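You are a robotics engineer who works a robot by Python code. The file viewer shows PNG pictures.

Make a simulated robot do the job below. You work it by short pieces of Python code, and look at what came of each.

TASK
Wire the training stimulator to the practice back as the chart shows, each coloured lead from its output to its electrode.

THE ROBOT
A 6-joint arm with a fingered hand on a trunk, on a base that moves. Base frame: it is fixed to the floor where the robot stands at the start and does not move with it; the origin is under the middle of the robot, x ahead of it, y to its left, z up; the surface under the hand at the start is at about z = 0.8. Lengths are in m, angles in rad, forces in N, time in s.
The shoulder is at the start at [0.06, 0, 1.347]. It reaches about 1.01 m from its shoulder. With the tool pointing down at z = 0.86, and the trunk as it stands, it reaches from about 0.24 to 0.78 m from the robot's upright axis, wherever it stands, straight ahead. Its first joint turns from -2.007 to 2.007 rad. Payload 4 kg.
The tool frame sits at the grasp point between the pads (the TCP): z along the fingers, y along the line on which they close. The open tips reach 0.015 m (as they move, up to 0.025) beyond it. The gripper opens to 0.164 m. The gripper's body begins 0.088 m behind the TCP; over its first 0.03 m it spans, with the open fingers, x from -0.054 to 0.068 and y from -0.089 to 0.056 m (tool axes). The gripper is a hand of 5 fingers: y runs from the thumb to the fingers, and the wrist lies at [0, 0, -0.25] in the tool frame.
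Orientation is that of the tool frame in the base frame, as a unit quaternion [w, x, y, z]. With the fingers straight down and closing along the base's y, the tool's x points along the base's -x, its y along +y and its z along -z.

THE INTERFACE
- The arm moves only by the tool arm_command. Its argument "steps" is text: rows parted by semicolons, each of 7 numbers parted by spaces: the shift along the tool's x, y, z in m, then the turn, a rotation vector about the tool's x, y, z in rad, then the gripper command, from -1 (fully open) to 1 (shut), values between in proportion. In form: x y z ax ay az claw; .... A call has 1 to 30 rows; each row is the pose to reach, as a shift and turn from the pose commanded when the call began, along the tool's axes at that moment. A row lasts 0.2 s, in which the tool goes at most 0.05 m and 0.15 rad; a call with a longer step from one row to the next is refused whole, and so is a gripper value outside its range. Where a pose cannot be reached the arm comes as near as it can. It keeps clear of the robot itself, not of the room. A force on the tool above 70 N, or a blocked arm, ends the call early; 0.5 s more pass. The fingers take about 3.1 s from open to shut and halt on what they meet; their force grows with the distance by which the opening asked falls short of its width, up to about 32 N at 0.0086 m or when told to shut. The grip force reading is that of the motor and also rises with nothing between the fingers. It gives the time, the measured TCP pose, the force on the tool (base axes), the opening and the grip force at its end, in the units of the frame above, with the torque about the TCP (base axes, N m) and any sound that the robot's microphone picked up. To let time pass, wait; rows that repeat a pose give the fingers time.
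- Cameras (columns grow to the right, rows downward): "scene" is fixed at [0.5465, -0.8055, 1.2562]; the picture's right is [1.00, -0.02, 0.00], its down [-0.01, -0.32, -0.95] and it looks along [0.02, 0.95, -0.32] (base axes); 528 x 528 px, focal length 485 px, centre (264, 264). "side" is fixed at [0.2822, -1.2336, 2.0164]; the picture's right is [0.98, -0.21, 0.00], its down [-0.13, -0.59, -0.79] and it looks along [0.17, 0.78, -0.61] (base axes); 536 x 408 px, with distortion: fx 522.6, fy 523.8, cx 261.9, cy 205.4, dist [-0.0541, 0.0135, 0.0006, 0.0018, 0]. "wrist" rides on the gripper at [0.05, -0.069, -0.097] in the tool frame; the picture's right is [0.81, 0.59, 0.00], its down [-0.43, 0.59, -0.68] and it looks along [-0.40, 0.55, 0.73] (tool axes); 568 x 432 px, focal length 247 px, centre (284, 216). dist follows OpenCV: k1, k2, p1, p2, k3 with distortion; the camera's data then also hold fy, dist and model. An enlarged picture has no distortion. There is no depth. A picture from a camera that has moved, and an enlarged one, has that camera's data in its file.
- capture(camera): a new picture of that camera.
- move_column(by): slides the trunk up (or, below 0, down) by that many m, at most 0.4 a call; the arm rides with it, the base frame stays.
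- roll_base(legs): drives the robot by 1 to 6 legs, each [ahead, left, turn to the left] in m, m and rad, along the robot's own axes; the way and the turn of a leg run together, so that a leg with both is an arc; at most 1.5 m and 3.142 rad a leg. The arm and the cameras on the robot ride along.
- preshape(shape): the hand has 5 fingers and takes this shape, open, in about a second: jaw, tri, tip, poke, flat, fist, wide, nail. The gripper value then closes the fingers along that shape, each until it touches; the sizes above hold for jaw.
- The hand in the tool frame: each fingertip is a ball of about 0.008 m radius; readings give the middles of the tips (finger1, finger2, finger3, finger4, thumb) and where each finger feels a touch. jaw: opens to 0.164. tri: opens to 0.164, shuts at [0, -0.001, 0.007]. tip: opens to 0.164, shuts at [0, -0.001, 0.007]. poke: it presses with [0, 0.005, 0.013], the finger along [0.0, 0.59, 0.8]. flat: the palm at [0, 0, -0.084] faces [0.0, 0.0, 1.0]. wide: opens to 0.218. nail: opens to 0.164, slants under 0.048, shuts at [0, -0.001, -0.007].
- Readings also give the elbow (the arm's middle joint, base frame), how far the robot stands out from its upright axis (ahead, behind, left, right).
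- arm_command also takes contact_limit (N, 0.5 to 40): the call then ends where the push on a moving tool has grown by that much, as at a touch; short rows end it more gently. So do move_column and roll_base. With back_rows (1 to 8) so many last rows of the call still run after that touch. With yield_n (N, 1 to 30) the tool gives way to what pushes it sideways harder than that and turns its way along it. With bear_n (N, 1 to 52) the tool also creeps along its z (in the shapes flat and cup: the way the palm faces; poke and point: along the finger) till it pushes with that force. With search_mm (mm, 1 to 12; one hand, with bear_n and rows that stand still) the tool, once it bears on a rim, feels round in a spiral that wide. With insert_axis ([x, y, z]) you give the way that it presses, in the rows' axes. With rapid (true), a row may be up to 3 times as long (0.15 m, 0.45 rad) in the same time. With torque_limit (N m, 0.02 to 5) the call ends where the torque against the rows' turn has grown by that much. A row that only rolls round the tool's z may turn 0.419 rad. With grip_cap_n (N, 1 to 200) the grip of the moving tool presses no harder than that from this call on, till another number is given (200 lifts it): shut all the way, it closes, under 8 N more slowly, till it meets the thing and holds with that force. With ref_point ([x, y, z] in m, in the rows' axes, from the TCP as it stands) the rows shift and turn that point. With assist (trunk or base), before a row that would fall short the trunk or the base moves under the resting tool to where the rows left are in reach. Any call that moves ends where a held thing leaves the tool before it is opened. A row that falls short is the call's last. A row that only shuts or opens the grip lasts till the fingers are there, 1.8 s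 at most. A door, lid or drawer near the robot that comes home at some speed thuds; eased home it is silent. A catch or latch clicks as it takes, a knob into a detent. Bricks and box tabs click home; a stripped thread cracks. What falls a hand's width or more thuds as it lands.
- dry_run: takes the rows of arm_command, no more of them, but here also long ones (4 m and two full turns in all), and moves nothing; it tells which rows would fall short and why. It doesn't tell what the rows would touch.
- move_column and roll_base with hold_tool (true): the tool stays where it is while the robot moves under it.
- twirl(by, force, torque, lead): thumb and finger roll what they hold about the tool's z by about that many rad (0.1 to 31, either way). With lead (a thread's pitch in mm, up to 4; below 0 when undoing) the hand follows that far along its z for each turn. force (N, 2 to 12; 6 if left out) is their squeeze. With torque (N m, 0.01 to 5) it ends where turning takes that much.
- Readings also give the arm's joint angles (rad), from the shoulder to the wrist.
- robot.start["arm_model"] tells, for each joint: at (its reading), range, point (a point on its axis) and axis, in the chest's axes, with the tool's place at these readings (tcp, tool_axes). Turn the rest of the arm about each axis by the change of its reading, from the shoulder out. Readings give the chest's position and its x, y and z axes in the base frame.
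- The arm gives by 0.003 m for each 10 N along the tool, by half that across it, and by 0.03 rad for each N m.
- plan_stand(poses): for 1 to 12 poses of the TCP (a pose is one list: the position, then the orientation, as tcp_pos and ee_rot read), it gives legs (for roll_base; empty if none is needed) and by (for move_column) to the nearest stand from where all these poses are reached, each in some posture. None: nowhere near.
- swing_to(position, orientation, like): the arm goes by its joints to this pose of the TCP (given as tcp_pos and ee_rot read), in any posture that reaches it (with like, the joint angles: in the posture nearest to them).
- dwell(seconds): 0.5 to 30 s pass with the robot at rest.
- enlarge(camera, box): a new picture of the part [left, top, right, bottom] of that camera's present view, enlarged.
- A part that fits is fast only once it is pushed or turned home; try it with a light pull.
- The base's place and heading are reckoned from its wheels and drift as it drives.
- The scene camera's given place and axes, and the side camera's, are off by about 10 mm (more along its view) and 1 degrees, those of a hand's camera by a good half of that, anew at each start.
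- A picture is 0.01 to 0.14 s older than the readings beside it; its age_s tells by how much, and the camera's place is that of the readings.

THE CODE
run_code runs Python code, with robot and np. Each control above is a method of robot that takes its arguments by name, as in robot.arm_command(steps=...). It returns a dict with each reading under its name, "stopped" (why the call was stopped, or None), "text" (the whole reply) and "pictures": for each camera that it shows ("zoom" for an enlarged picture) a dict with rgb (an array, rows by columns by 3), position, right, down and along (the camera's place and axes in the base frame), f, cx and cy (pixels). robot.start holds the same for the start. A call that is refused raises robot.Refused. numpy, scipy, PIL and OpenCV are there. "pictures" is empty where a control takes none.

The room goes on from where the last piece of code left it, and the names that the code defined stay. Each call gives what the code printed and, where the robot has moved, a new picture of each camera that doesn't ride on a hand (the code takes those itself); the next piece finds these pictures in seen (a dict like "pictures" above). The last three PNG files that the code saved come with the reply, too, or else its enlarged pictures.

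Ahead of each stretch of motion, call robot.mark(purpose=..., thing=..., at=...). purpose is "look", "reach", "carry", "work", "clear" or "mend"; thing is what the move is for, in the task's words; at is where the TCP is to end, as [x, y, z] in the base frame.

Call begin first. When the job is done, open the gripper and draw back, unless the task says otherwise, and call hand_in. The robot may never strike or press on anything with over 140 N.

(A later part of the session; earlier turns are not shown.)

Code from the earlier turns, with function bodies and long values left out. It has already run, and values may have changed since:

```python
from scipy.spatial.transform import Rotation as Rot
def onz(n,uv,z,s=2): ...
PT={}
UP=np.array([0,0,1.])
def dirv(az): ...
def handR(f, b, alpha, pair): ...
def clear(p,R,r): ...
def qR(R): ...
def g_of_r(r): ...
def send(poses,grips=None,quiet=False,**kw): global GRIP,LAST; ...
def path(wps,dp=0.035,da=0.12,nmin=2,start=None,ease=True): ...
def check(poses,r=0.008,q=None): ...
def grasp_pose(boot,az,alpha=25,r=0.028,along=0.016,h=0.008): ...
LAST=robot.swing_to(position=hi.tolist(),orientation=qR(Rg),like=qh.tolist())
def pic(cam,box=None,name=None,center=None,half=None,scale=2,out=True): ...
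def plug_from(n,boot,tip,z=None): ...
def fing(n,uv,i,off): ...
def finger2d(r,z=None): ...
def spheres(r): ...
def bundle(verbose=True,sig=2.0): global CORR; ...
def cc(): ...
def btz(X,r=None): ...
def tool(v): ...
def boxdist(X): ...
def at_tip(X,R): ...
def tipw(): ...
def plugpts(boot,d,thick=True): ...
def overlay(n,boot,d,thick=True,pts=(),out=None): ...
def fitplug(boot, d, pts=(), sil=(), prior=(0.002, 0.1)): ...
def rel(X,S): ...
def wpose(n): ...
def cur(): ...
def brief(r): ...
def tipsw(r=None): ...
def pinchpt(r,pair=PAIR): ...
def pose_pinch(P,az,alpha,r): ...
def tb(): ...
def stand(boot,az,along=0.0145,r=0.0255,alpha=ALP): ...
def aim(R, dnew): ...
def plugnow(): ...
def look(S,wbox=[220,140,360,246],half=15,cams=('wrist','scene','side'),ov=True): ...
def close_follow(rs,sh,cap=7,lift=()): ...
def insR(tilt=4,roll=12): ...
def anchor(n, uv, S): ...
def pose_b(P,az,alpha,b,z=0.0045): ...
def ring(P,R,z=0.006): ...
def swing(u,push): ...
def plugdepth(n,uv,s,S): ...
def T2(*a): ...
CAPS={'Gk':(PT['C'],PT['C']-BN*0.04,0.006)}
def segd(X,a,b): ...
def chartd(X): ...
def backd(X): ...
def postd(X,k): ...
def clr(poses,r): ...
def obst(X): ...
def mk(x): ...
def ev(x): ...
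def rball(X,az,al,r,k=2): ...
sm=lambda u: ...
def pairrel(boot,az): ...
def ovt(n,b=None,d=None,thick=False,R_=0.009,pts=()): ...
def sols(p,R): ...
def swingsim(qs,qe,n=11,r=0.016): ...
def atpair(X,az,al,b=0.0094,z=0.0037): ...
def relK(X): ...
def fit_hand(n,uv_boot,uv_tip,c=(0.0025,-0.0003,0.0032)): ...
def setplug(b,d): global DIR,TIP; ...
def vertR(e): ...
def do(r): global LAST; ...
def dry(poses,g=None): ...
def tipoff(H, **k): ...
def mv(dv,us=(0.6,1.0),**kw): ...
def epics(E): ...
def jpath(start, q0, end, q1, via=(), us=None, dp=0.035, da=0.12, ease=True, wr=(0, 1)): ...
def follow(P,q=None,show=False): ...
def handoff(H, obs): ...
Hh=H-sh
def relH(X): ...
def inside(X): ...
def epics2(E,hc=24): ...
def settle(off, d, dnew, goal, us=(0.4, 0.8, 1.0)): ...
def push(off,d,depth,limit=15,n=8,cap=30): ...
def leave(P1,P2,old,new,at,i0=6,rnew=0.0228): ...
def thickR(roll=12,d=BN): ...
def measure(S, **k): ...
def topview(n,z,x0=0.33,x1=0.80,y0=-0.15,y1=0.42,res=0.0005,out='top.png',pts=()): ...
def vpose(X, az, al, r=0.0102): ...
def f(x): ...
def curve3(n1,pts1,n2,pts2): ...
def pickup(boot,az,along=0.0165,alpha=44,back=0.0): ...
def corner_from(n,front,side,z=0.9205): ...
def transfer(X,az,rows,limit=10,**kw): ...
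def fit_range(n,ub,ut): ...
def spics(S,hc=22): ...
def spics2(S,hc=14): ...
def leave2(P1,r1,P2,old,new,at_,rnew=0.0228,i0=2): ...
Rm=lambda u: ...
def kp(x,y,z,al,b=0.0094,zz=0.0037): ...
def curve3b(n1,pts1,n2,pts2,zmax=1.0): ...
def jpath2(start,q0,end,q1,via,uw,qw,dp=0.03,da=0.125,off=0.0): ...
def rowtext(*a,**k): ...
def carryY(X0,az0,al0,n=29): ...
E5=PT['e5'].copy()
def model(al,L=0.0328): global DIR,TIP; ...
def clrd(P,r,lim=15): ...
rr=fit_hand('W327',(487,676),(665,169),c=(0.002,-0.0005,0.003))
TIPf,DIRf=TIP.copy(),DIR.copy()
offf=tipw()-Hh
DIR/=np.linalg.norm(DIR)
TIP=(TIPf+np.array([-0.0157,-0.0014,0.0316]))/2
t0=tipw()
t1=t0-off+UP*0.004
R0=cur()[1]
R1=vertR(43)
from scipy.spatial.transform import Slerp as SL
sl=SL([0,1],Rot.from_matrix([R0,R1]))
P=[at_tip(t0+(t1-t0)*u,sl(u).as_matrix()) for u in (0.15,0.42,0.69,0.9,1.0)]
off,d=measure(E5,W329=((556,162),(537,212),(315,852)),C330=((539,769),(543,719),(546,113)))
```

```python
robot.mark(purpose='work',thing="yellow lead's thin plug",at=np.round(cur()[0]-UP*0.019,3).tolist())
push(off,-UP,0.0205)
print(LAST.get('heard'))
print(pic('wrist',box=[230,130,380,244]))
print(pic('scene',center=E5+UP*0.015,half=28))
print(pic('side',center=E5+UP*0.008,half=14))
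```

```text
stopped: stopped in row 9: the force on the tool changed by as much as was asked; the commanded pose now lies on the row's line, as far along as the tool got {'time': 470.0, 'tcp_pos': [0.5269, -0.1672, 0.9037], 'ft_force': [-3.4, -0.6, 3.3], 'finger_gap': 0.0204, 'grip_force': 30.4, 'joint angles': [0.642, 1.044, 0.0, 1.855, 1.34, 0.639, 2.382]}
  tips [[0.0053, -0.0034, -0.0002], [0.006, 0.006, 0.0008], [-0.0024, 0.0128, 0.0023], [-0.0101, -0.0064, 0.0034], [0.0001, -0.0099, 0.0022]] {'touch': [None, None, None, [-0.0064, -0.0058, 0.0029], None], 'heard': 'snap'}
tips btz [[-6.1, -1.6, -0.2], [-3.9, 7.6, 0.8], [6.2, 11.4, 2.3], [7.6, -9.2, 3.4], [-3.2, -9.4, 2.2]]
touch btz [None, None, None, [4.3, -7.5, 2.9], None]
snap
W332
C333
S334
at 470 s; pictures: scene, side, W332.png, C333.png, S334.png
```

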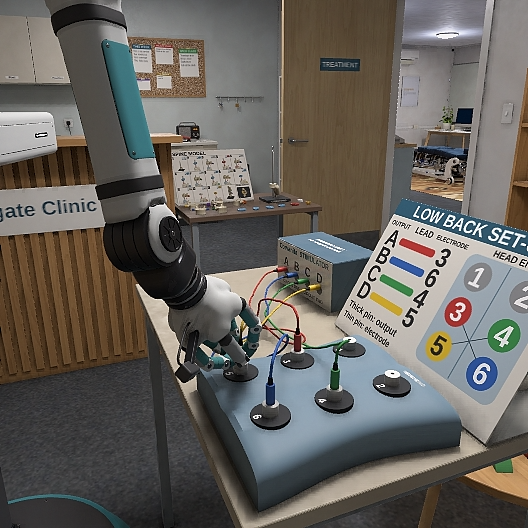

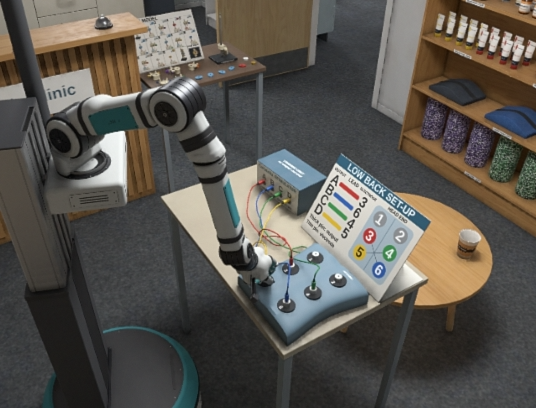

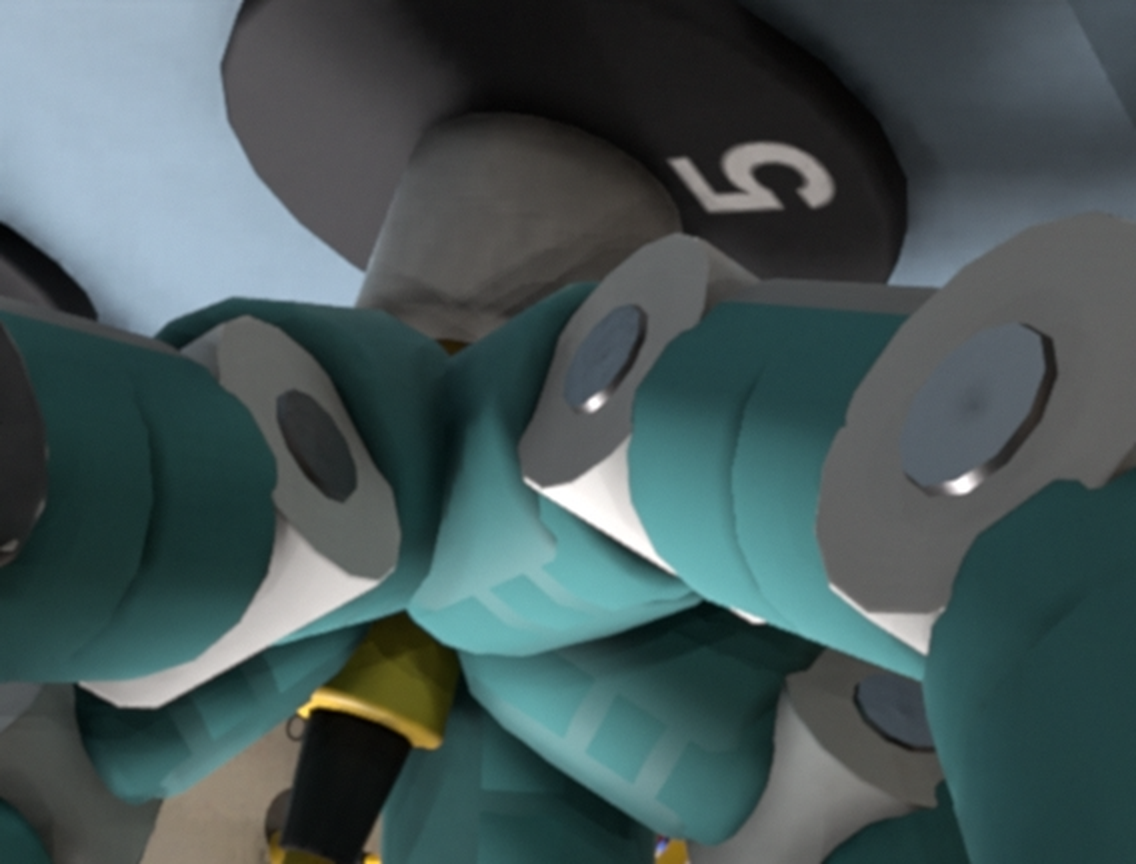

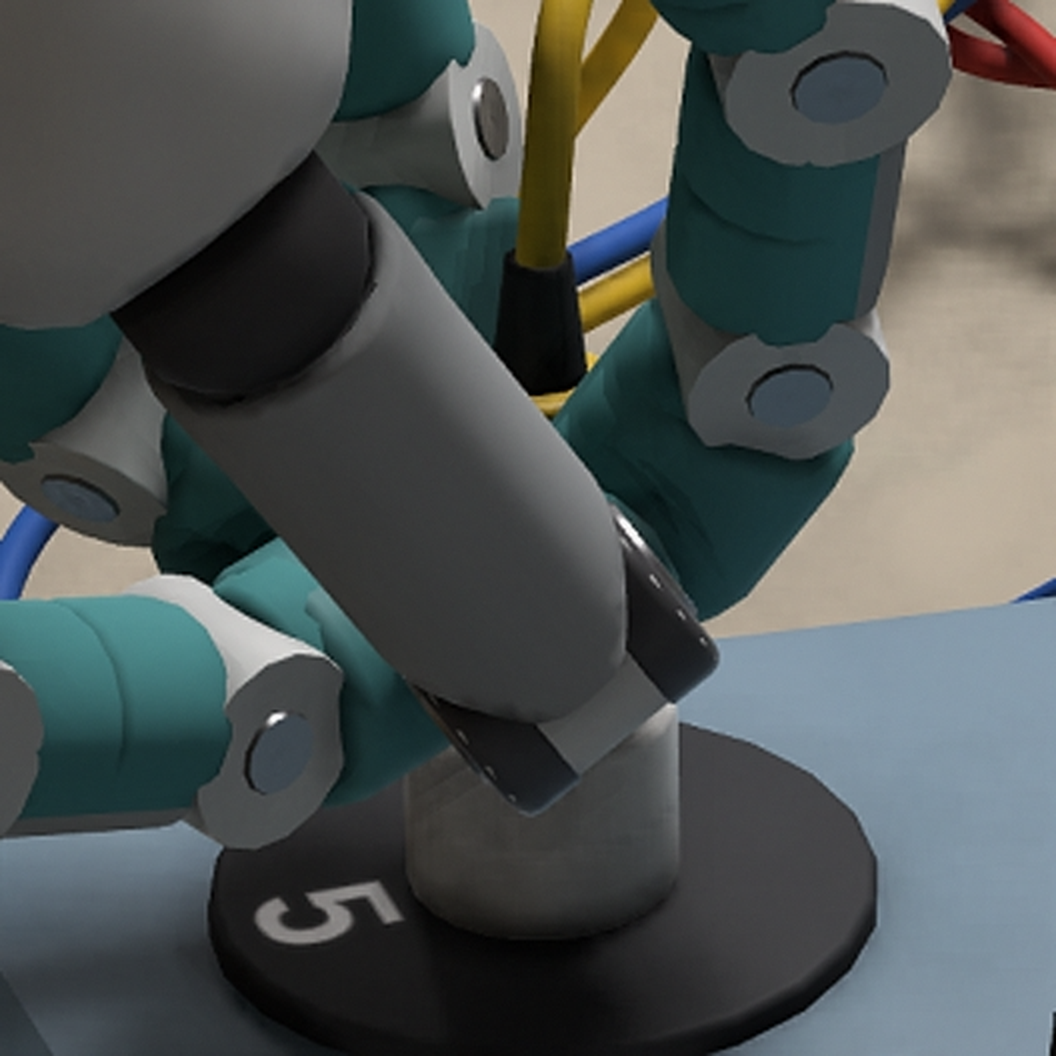

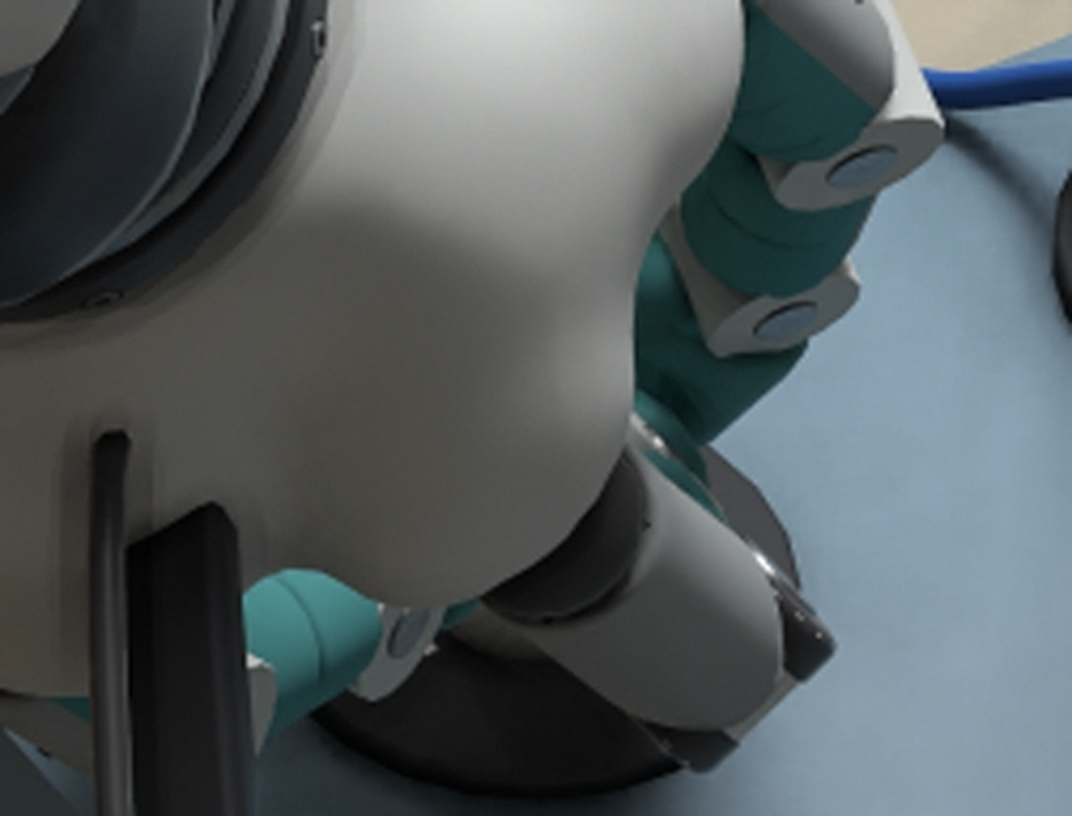

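```python
robot.mark(purpose='work',thing="yellow lead's thin plug",at=np.round(cur()[0]+UP*0.003,3).tolist())
mv([-0.0005,0,0.0035],us=(0.6,1,1,1)); print(LAST.get('heard'),LAST['ft_force'])
pic('scene',box=[150,230,350,430]); pic('wrist')
```

```text
stopped: None {'time': 470.9, 'tcp_pos': [0.5283, -0.1678, 0.9042], 'ft_force': [0.0, -3.3, -6.1], 'finger_gap': 0.0204, 'grip_force': 30.0, 'joint angles': [0.641, 1.038, 0.0, 1.862, 1.346, 0.634, 2.379]}
  tips [[0.0064, -0.0033, 0.001], [0.0054, 0.0057, 0.0003], [-0.0024, 0.0128, 0.0023], [-0.0101, -0.0064, 0.0034], [0.0001, -0.0099, 0.0022]] {'mean force': [-0.83, -2.9, -5.07], 'touch': [None, None, None, [-0.007, -0.0054, 0.0025], None]}
None [0.0, -3.3, -6.1]
at 471 s; pictures: scene, side, C335.png, W336.png
```

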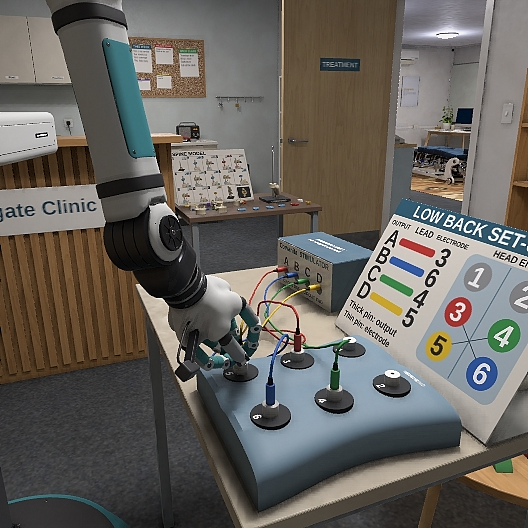

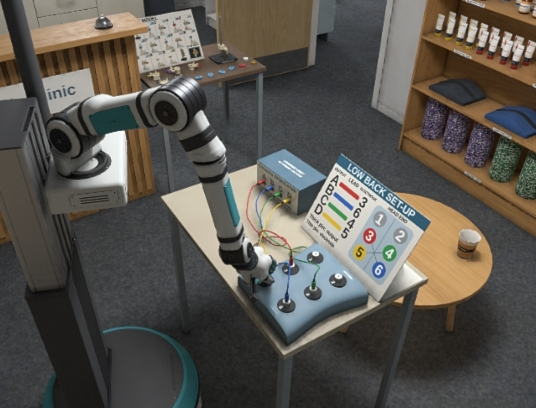

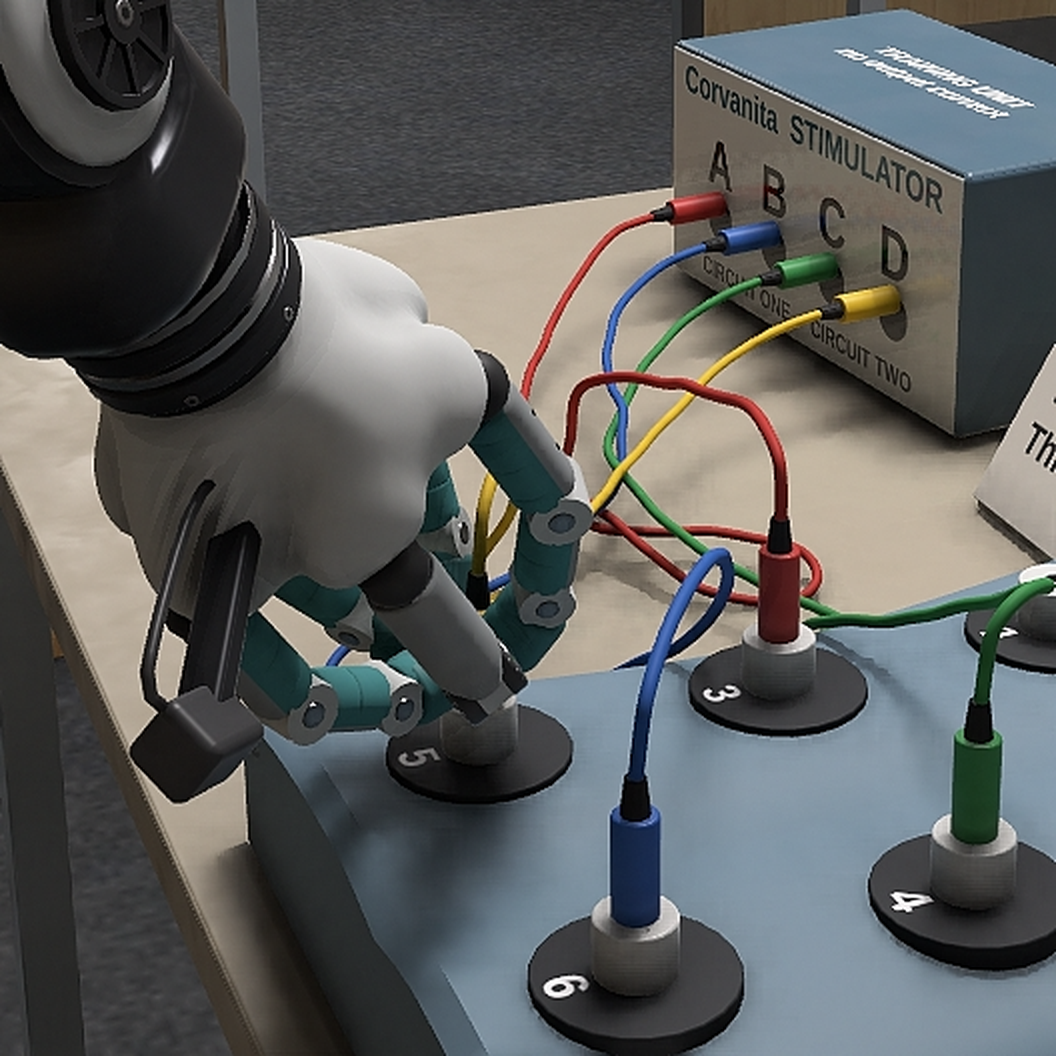

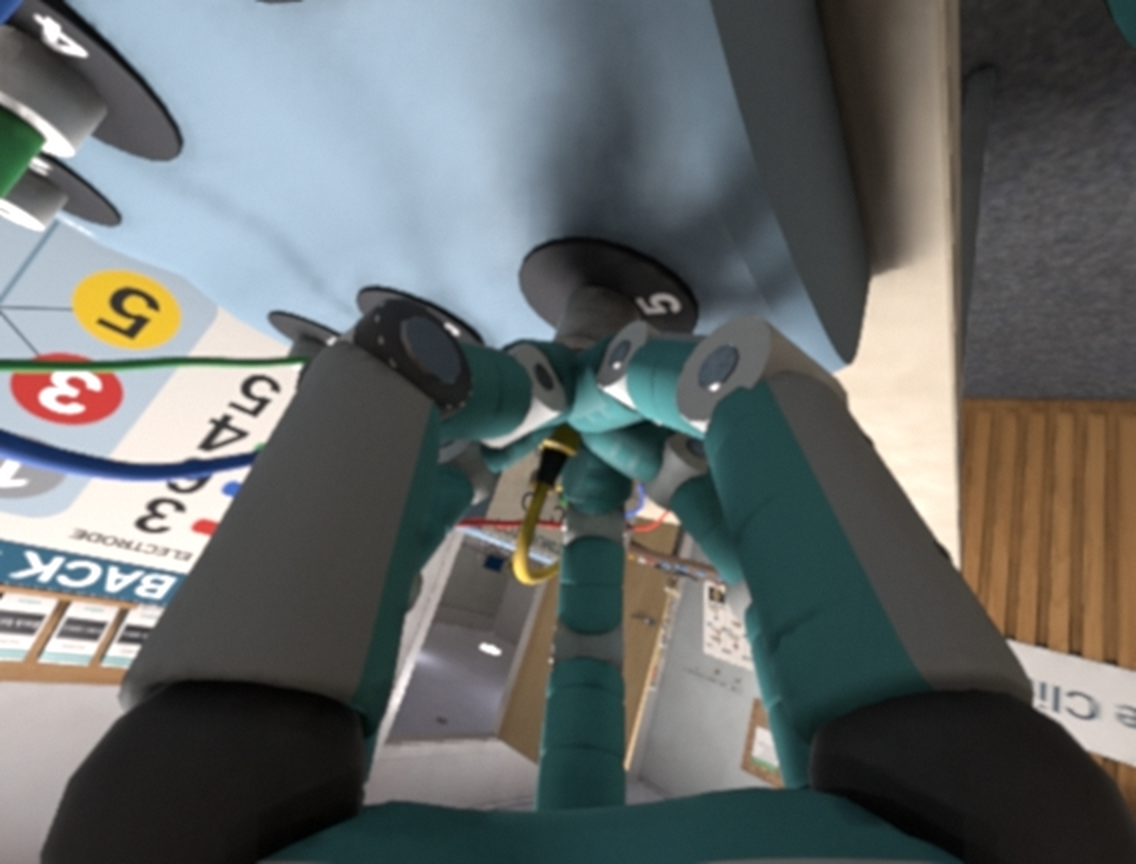

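```python
p,R=cur()
CAPS['Yn']=[E5.copy(),E5+UP*0.04,0.006]
aw=-dirv(43)
offs=[(-0.002,0),(-0.001,0),(0.003,0),(0.011,0),(0.025,0),(0.045,0.002),(0.068,0.010),(0.092,0.022),(0.115,0.036),(0.135,0.050),(0.150,0.062),(0.160,0.071),(0.166,0.077),(0.169,0.080),(0.170,0.081)]
Rend=Rot.from_rotvec(np.cross(R[:,2],-UP)/np.linalg.norm(np.cross(R[:,2],-UP))*0.35).as_matrix()@R
sl=SL([0,1],Rot.from_matrix([R,Rend]))
us=np.clip((np.arange(len(offs))-5)/9,0,1)
PL=[(p+UP*z+aw*a,sl(u).as_matrix()) for (z,a),u in zip(offs,us)]
rs=[0.0135,0.0165,0.020,0.0235,0.025,0.025,0.030,0.038]
gs=[g_of_r(x) for x in rs]; gs+=list(np.linspace(gs[-1],-1,len(PL)-len(rs)+1)[1:])
print(np.round(gs,2)); follow(PL,show=True)
print(clrd(PL,rs+list(np.linspace(0.038,0.09,len(PL)-len(rs)+1)[1:]),30))
dry(PL)
```

```text
[ 0.87  0.79  0.71  0.62  0.59  0.59  0.46  0.27  0.09 -0.09 -0.28 -0.46
 -0.64 -0.82 -1.  ]
[ 0.527 -0.17   0.901] [0.64 1.05 0.   1.86 1.36 0.63 2.36]
[ 0.527 -0.17   0.902] [0.64 1.04 0.   1.86 1.36 0.63 2.37]
[ 0.527 -0.17   0.906] [0.64 1.03 0.   1.87 1.35 0.63 2.37]
[ 0.527 -0.17   0.914] [0.64 1.01 0.   1.88 1.34 0.63 2.39]
[ 0.527 -0.17   0.928] [0.64 0.98 0.   1.9  1.32 0.64 2.41]
[ 0.526 -0.171  0.948] [0.64 0.92 0.   1.93 1.29 0.64 2.45]
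[ 0.52  -0.177  0.971] [0.64 0.85 0.   1.97 1.2  0.62 2.54]
[ 0.511 -0.185  0.995] [0.65 0.77 0.   2.01 1.11 0.61 2.63]
[ 0.501 -0.194  1.018] [0.66 0.69 0.   2.04 1.   0.61 2.73]
[ 0.491 -0.204  1.038] [0.67 0.63 0.   2.06 0.89 0.61 2.83]
[ 0.482 -0.212  1.053] [0.68 0.58 0.   2.07 0.8  0.61 2.92]
[ 0.475 -0.218  1.063] [0.68 0.55 0.   2.08 0.71 0.61 3.  ]
[ 0.471 -0.222  1.069] [0.67 0.52 0.   2.08 0.64 0.6  3.07]
[ 0.469 -0.224  1.072] [0.66 0.51 0.   2.08 0.57 0.59 3.15]
[ 0.468 -0.225  1.073] [0.64 0.5  0.   2.08 0.5  0.58 3.22]
rows 15 margin -0.22 step 0.11 [0.64 0.5  0.   2.08 0.5  0.58 3.22]
{'back': (17.9, 0), 'e5': (-1.4, 0), 'ba1': (28.9, 4), 'ba2': (24.6, 2), 'ba3': (19.2, 2), 'ba4': (24.6, 2), 'Yn': (-6.6, 0)}
would fall short: row 13, 14, 15 (row 13: joint 6 at its end (1 is at the shoulder); short by 0.004 m and 0.017 rad; another posture of the arm reaches the last pose; with assist the robot looks for a place from which the rows are in reach)
fingertips at the last pose, as now bent (base frame): [[0.464, -0.228, 1.072], [0.46, -0.22, 1.073], [0.465, -0.21, 1.074], [0.48, -0.225, 1.074], [0.472, -0.232, 1.072]]
at 471 s; pictures: scene, side
```

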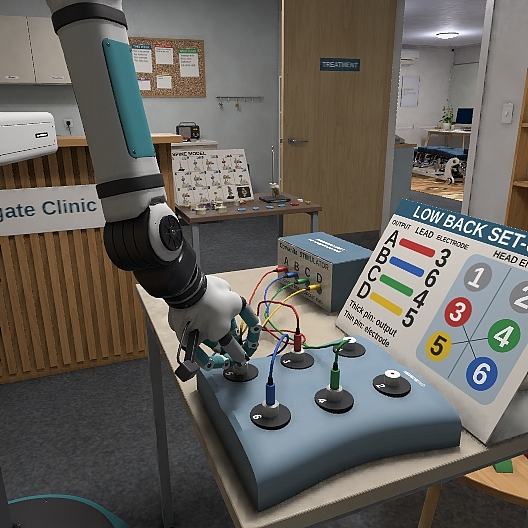

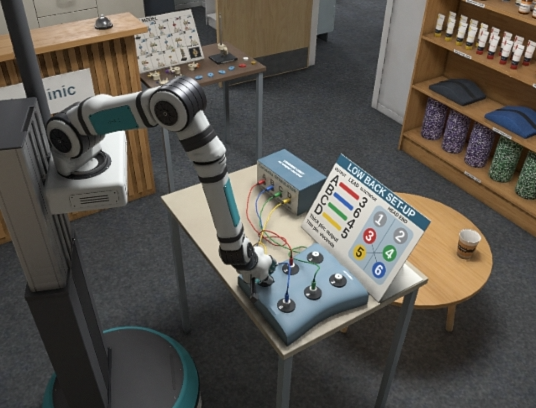

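```python
PL=[(p+UP*z+aw*a,R) for (z,a) in offs]
follow(PL); print(clrd(PL,rs+list(np.linspace(0.038,0.09,len(PL)-len(rs)+1)[1:]),30))
res=robot.dry_run(steps=rowtext(PL,gs)); print(res['text'][:200])
if 'every row is in reach' in res['text']:
    robot.mark(purpose='clear',thing="yellow lead's thin plug",at=np.round(PL[-1][0],3).tolist())
    send(PL,gs,grip_cap_n=200); print(LAST.get('heard'))
    pic('scene',box=[190,240,410,460]); pic('side',box=[190,150,400,310]); pic('scene',center=E5+UP*0.02,half=28)
```

```text
rows 15 margin 0.33 step 0.07 [0.81 0.59 0.   2.08 0.96 0.78 2.67]
{'back': (17.9, 0), 'e5': (-1.4, 0), 'ba1': (28.9, 4), 'ba2': (24.6, 2), 'ba3': (19.2, 2), 'ba4': (24.6, 2), 'Yn': (-6.6, 0)}
every row is in reach
fingertips at the last pose, as now bent (base frame): [[0.465, -0.227, 1.07], [0.461, -0.219, 1.072], [0.464, -0.21, 1.077], [0.48, -0.225, 1.077], [0.473, -0.231, 1.071]]
stopped: None {'time': 474.4, 'tcp_pos': [0.4672, -0.2224, 1.0747], 'ft_force': [-1.4, 0.6, 1.2], 'finger_gap': 0.08, 'grip_force': 0.0, 'joint angles': [0.819, 0.586, 0.0, 2.072, 0.951, 0.794, 2.676]}
  tips [[0.0464, -0.0146, 0.0071], [0.0279, 0.0388, 0.0069], [-0.0281, 0.0385, 0.0076], [-0.0461, -0.0155, 0.0071], [-0.0004, -0.0488, 0.0069]] {}
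None
at 476 s; pictures: scene, side, C337.png, S338.png, C339.png
```

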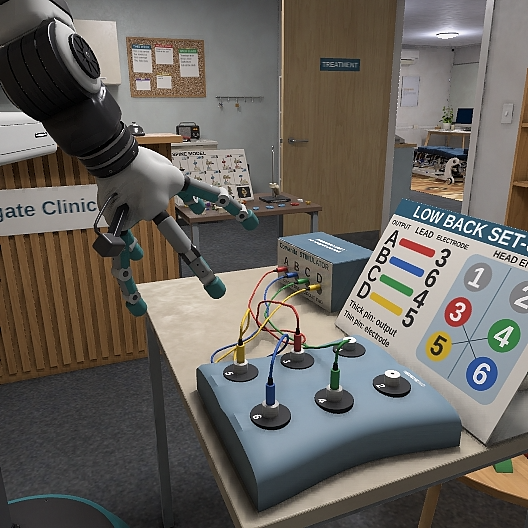

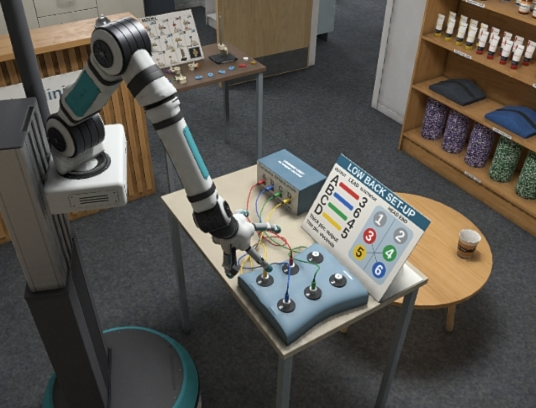

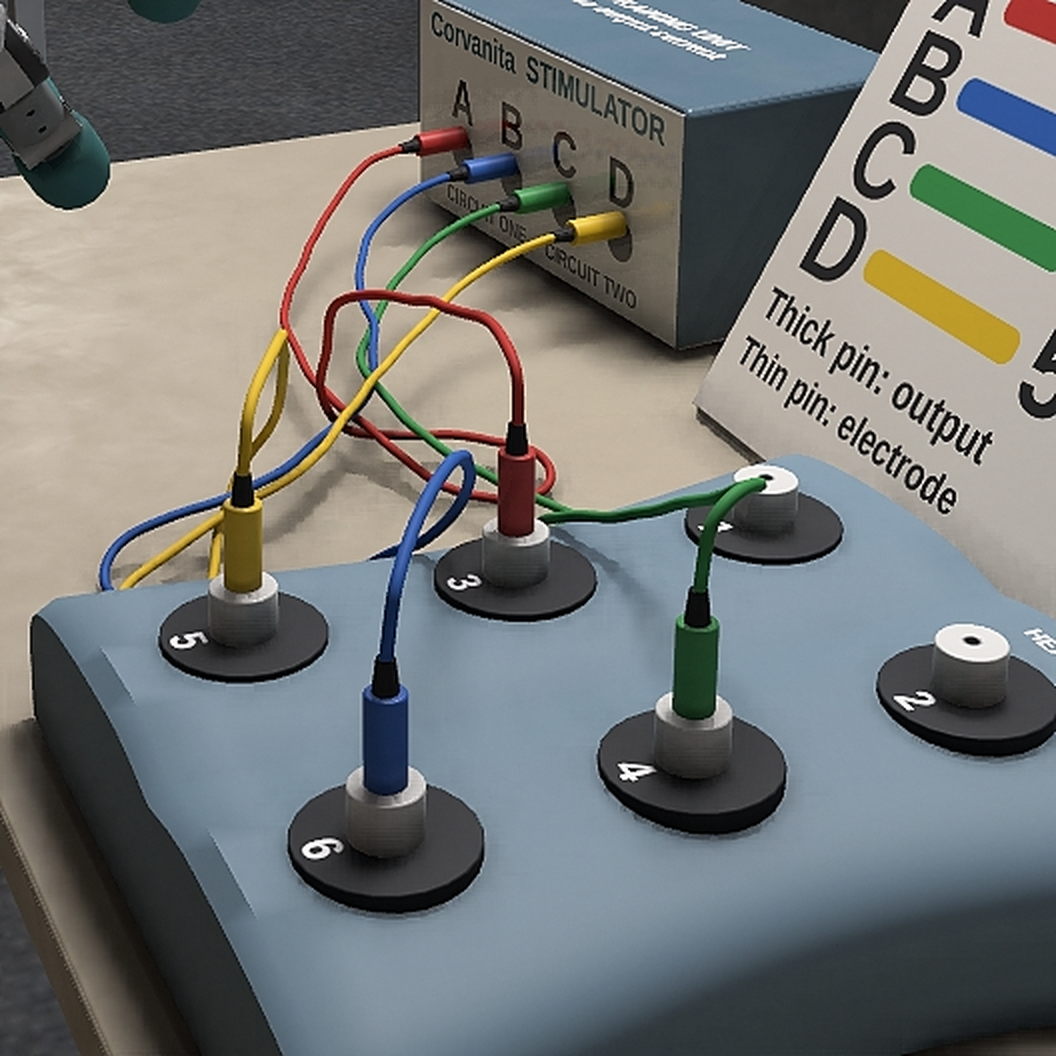

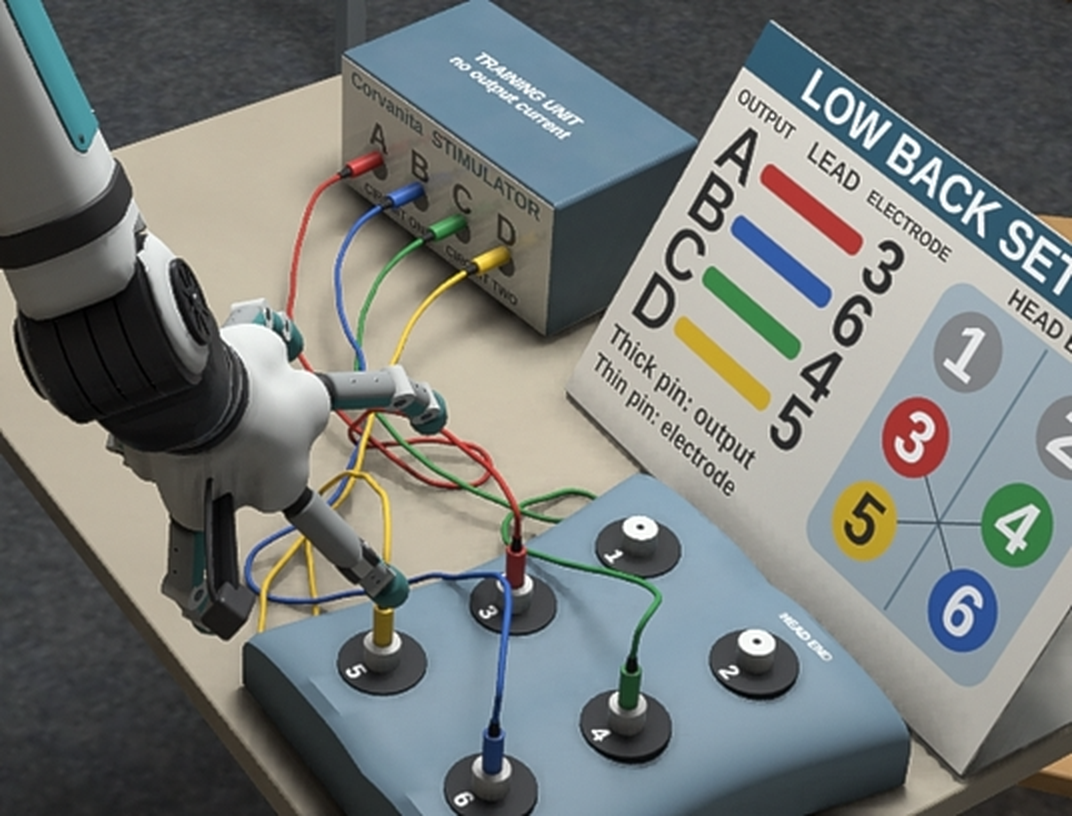

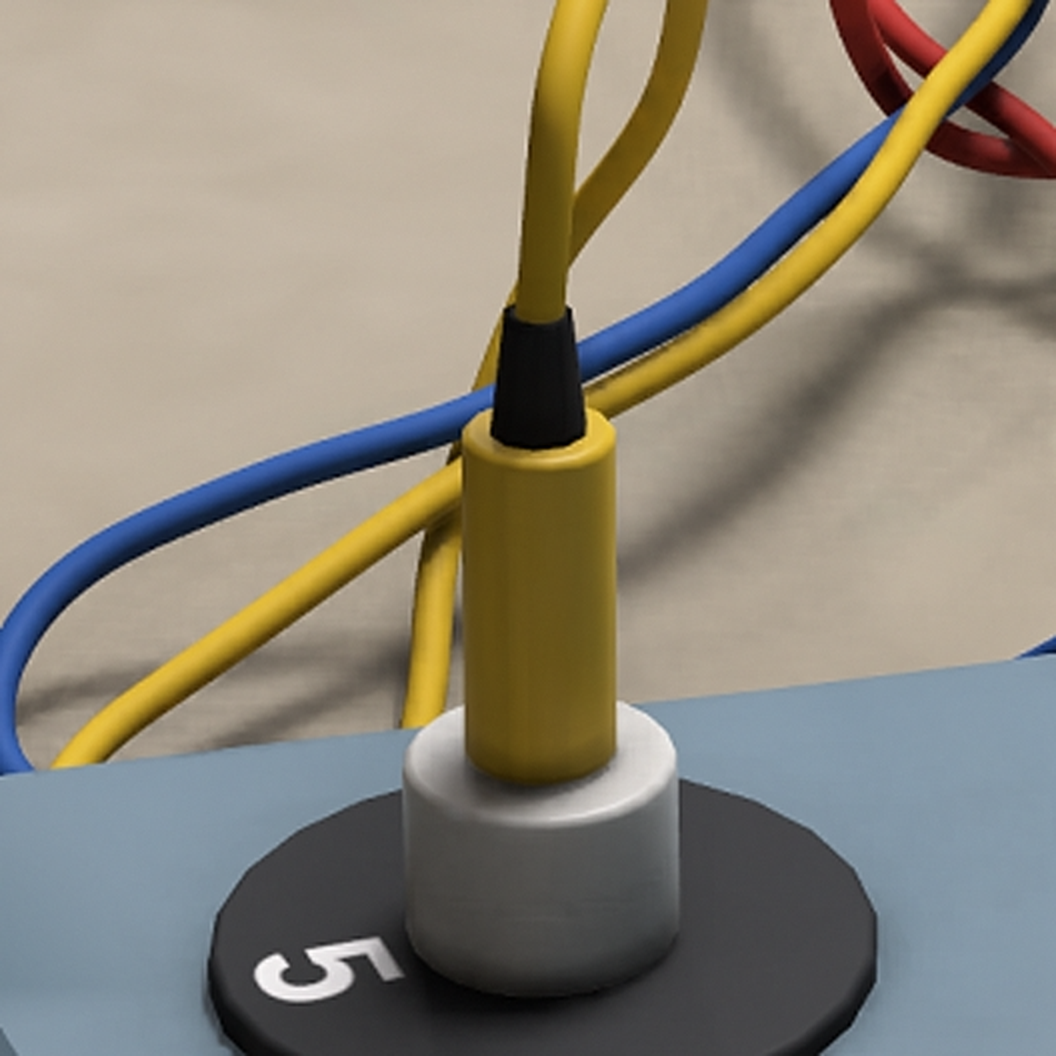

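```python
from PIL import Image
def zoomrgb(cam,X,half):
    c=robot.capture(camera=cam)['pictures'][cam]
    v=np.array(X)-np.array(c['position']); zz=v@np.array(c['along'])
    u=c['cx']+c['f']*(v@np.array(c['right']))/zz; w=c['cy']+c['f']*(v@np.array(c['down']))/zz
    z=robot.enlarge(camera=cam,box=[int(u-half),int(w-half),int(u+half),int(w+half)])
    return Image.fromarray(np.asarray(z['pictures']['zoom']['rgb']).astype('uint8')).resize((400,400))
im=Image.new('RGB',(1600,800))
for i,k in enumerate(['A','B','C','D']): im.paste(zoomrgb('scene',PT[k]+np.array([-0.012,-0.006,0.0]),22),(400*i,0))
for i,k in enumerate(['e3','e6','e4','e5']): im.paste(zoomrgb('scene',PT[k]+UP*0.01,32),(400*i,400))
im.save('final8.png')
outs=[]
for cam in ('scene','side'):
    a=np.asarray(robot.start['pictures'][cam]['rgb']).astype('uint8'); b=np.asarray(robot.capture(camera=cam)['pictures'][cam]['rgb']).astype('uint8')
    df=np.clip(np.abs(a.astype(int)-b.astype(int))*3,0,255).astype('uint8')
    Image.fromarray(np.hstack([a,b,df])).save('cmp_%s.png'%cam)
```

```text
at 476 s; pictures: final8.png, cmp_scene.png, cmp_side.png
```

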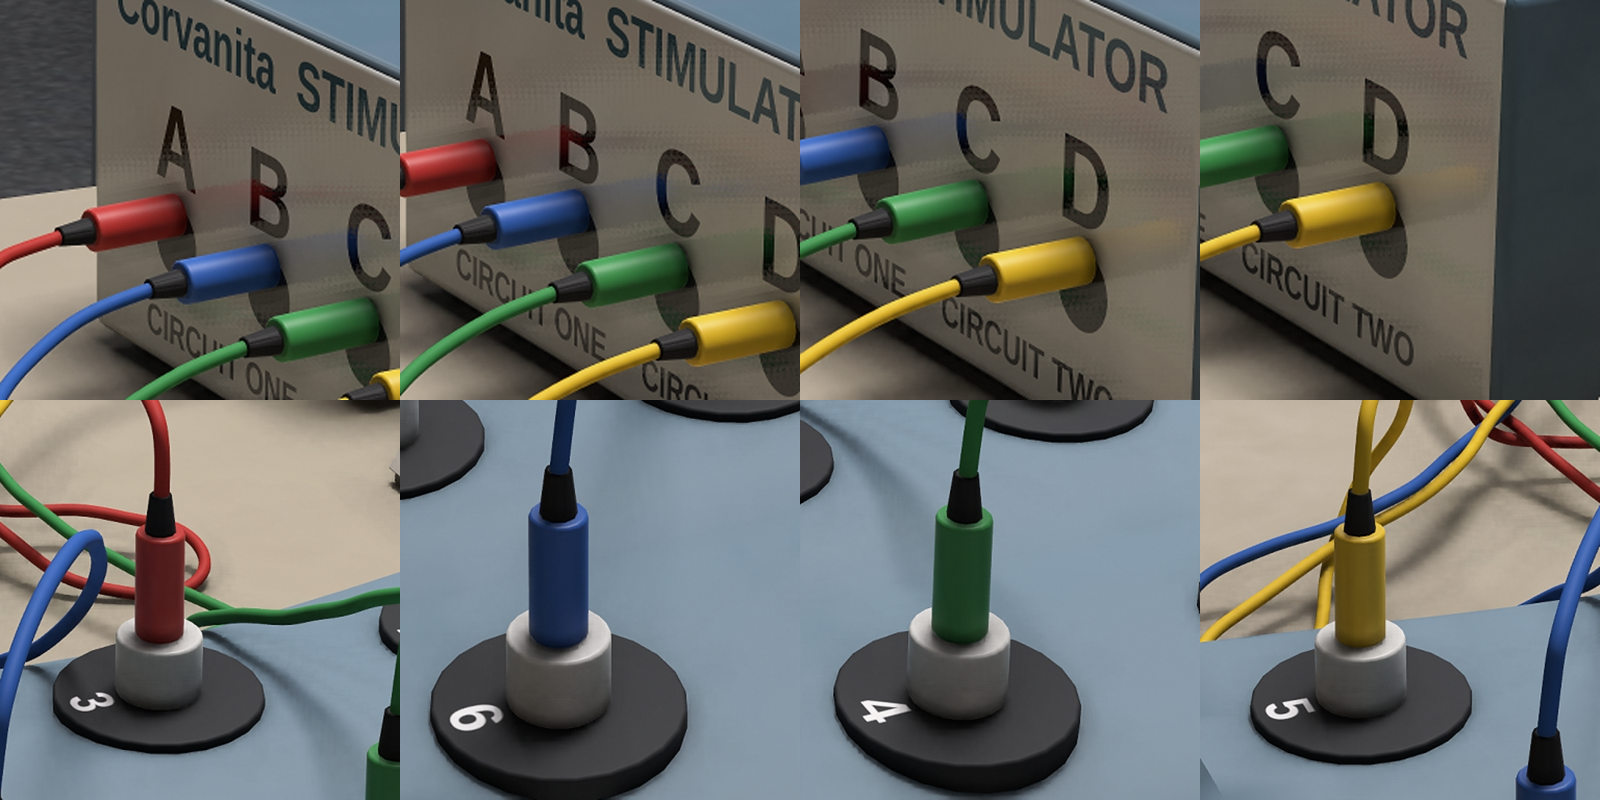

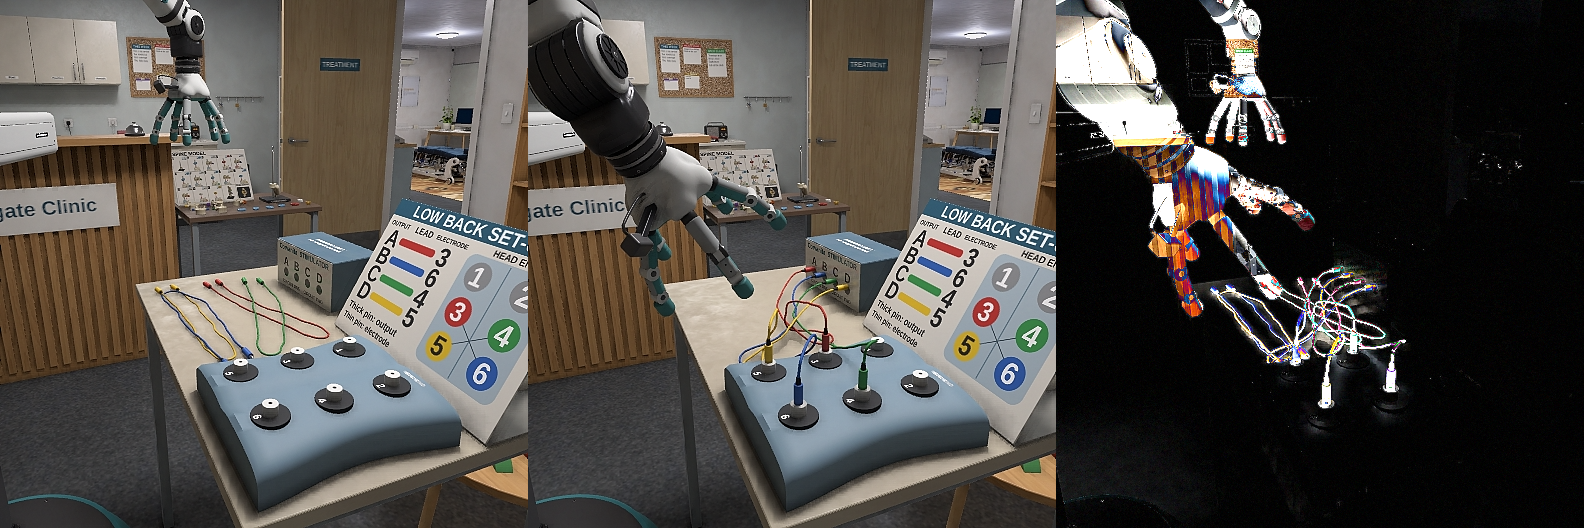

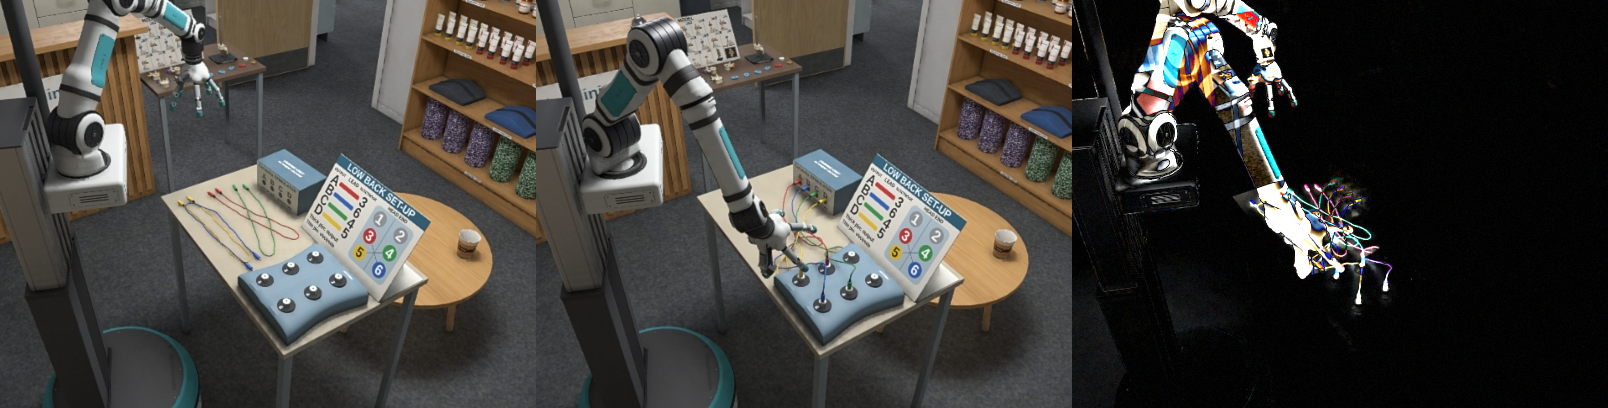

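Request:
hand_in()

```text
Handed in.
```

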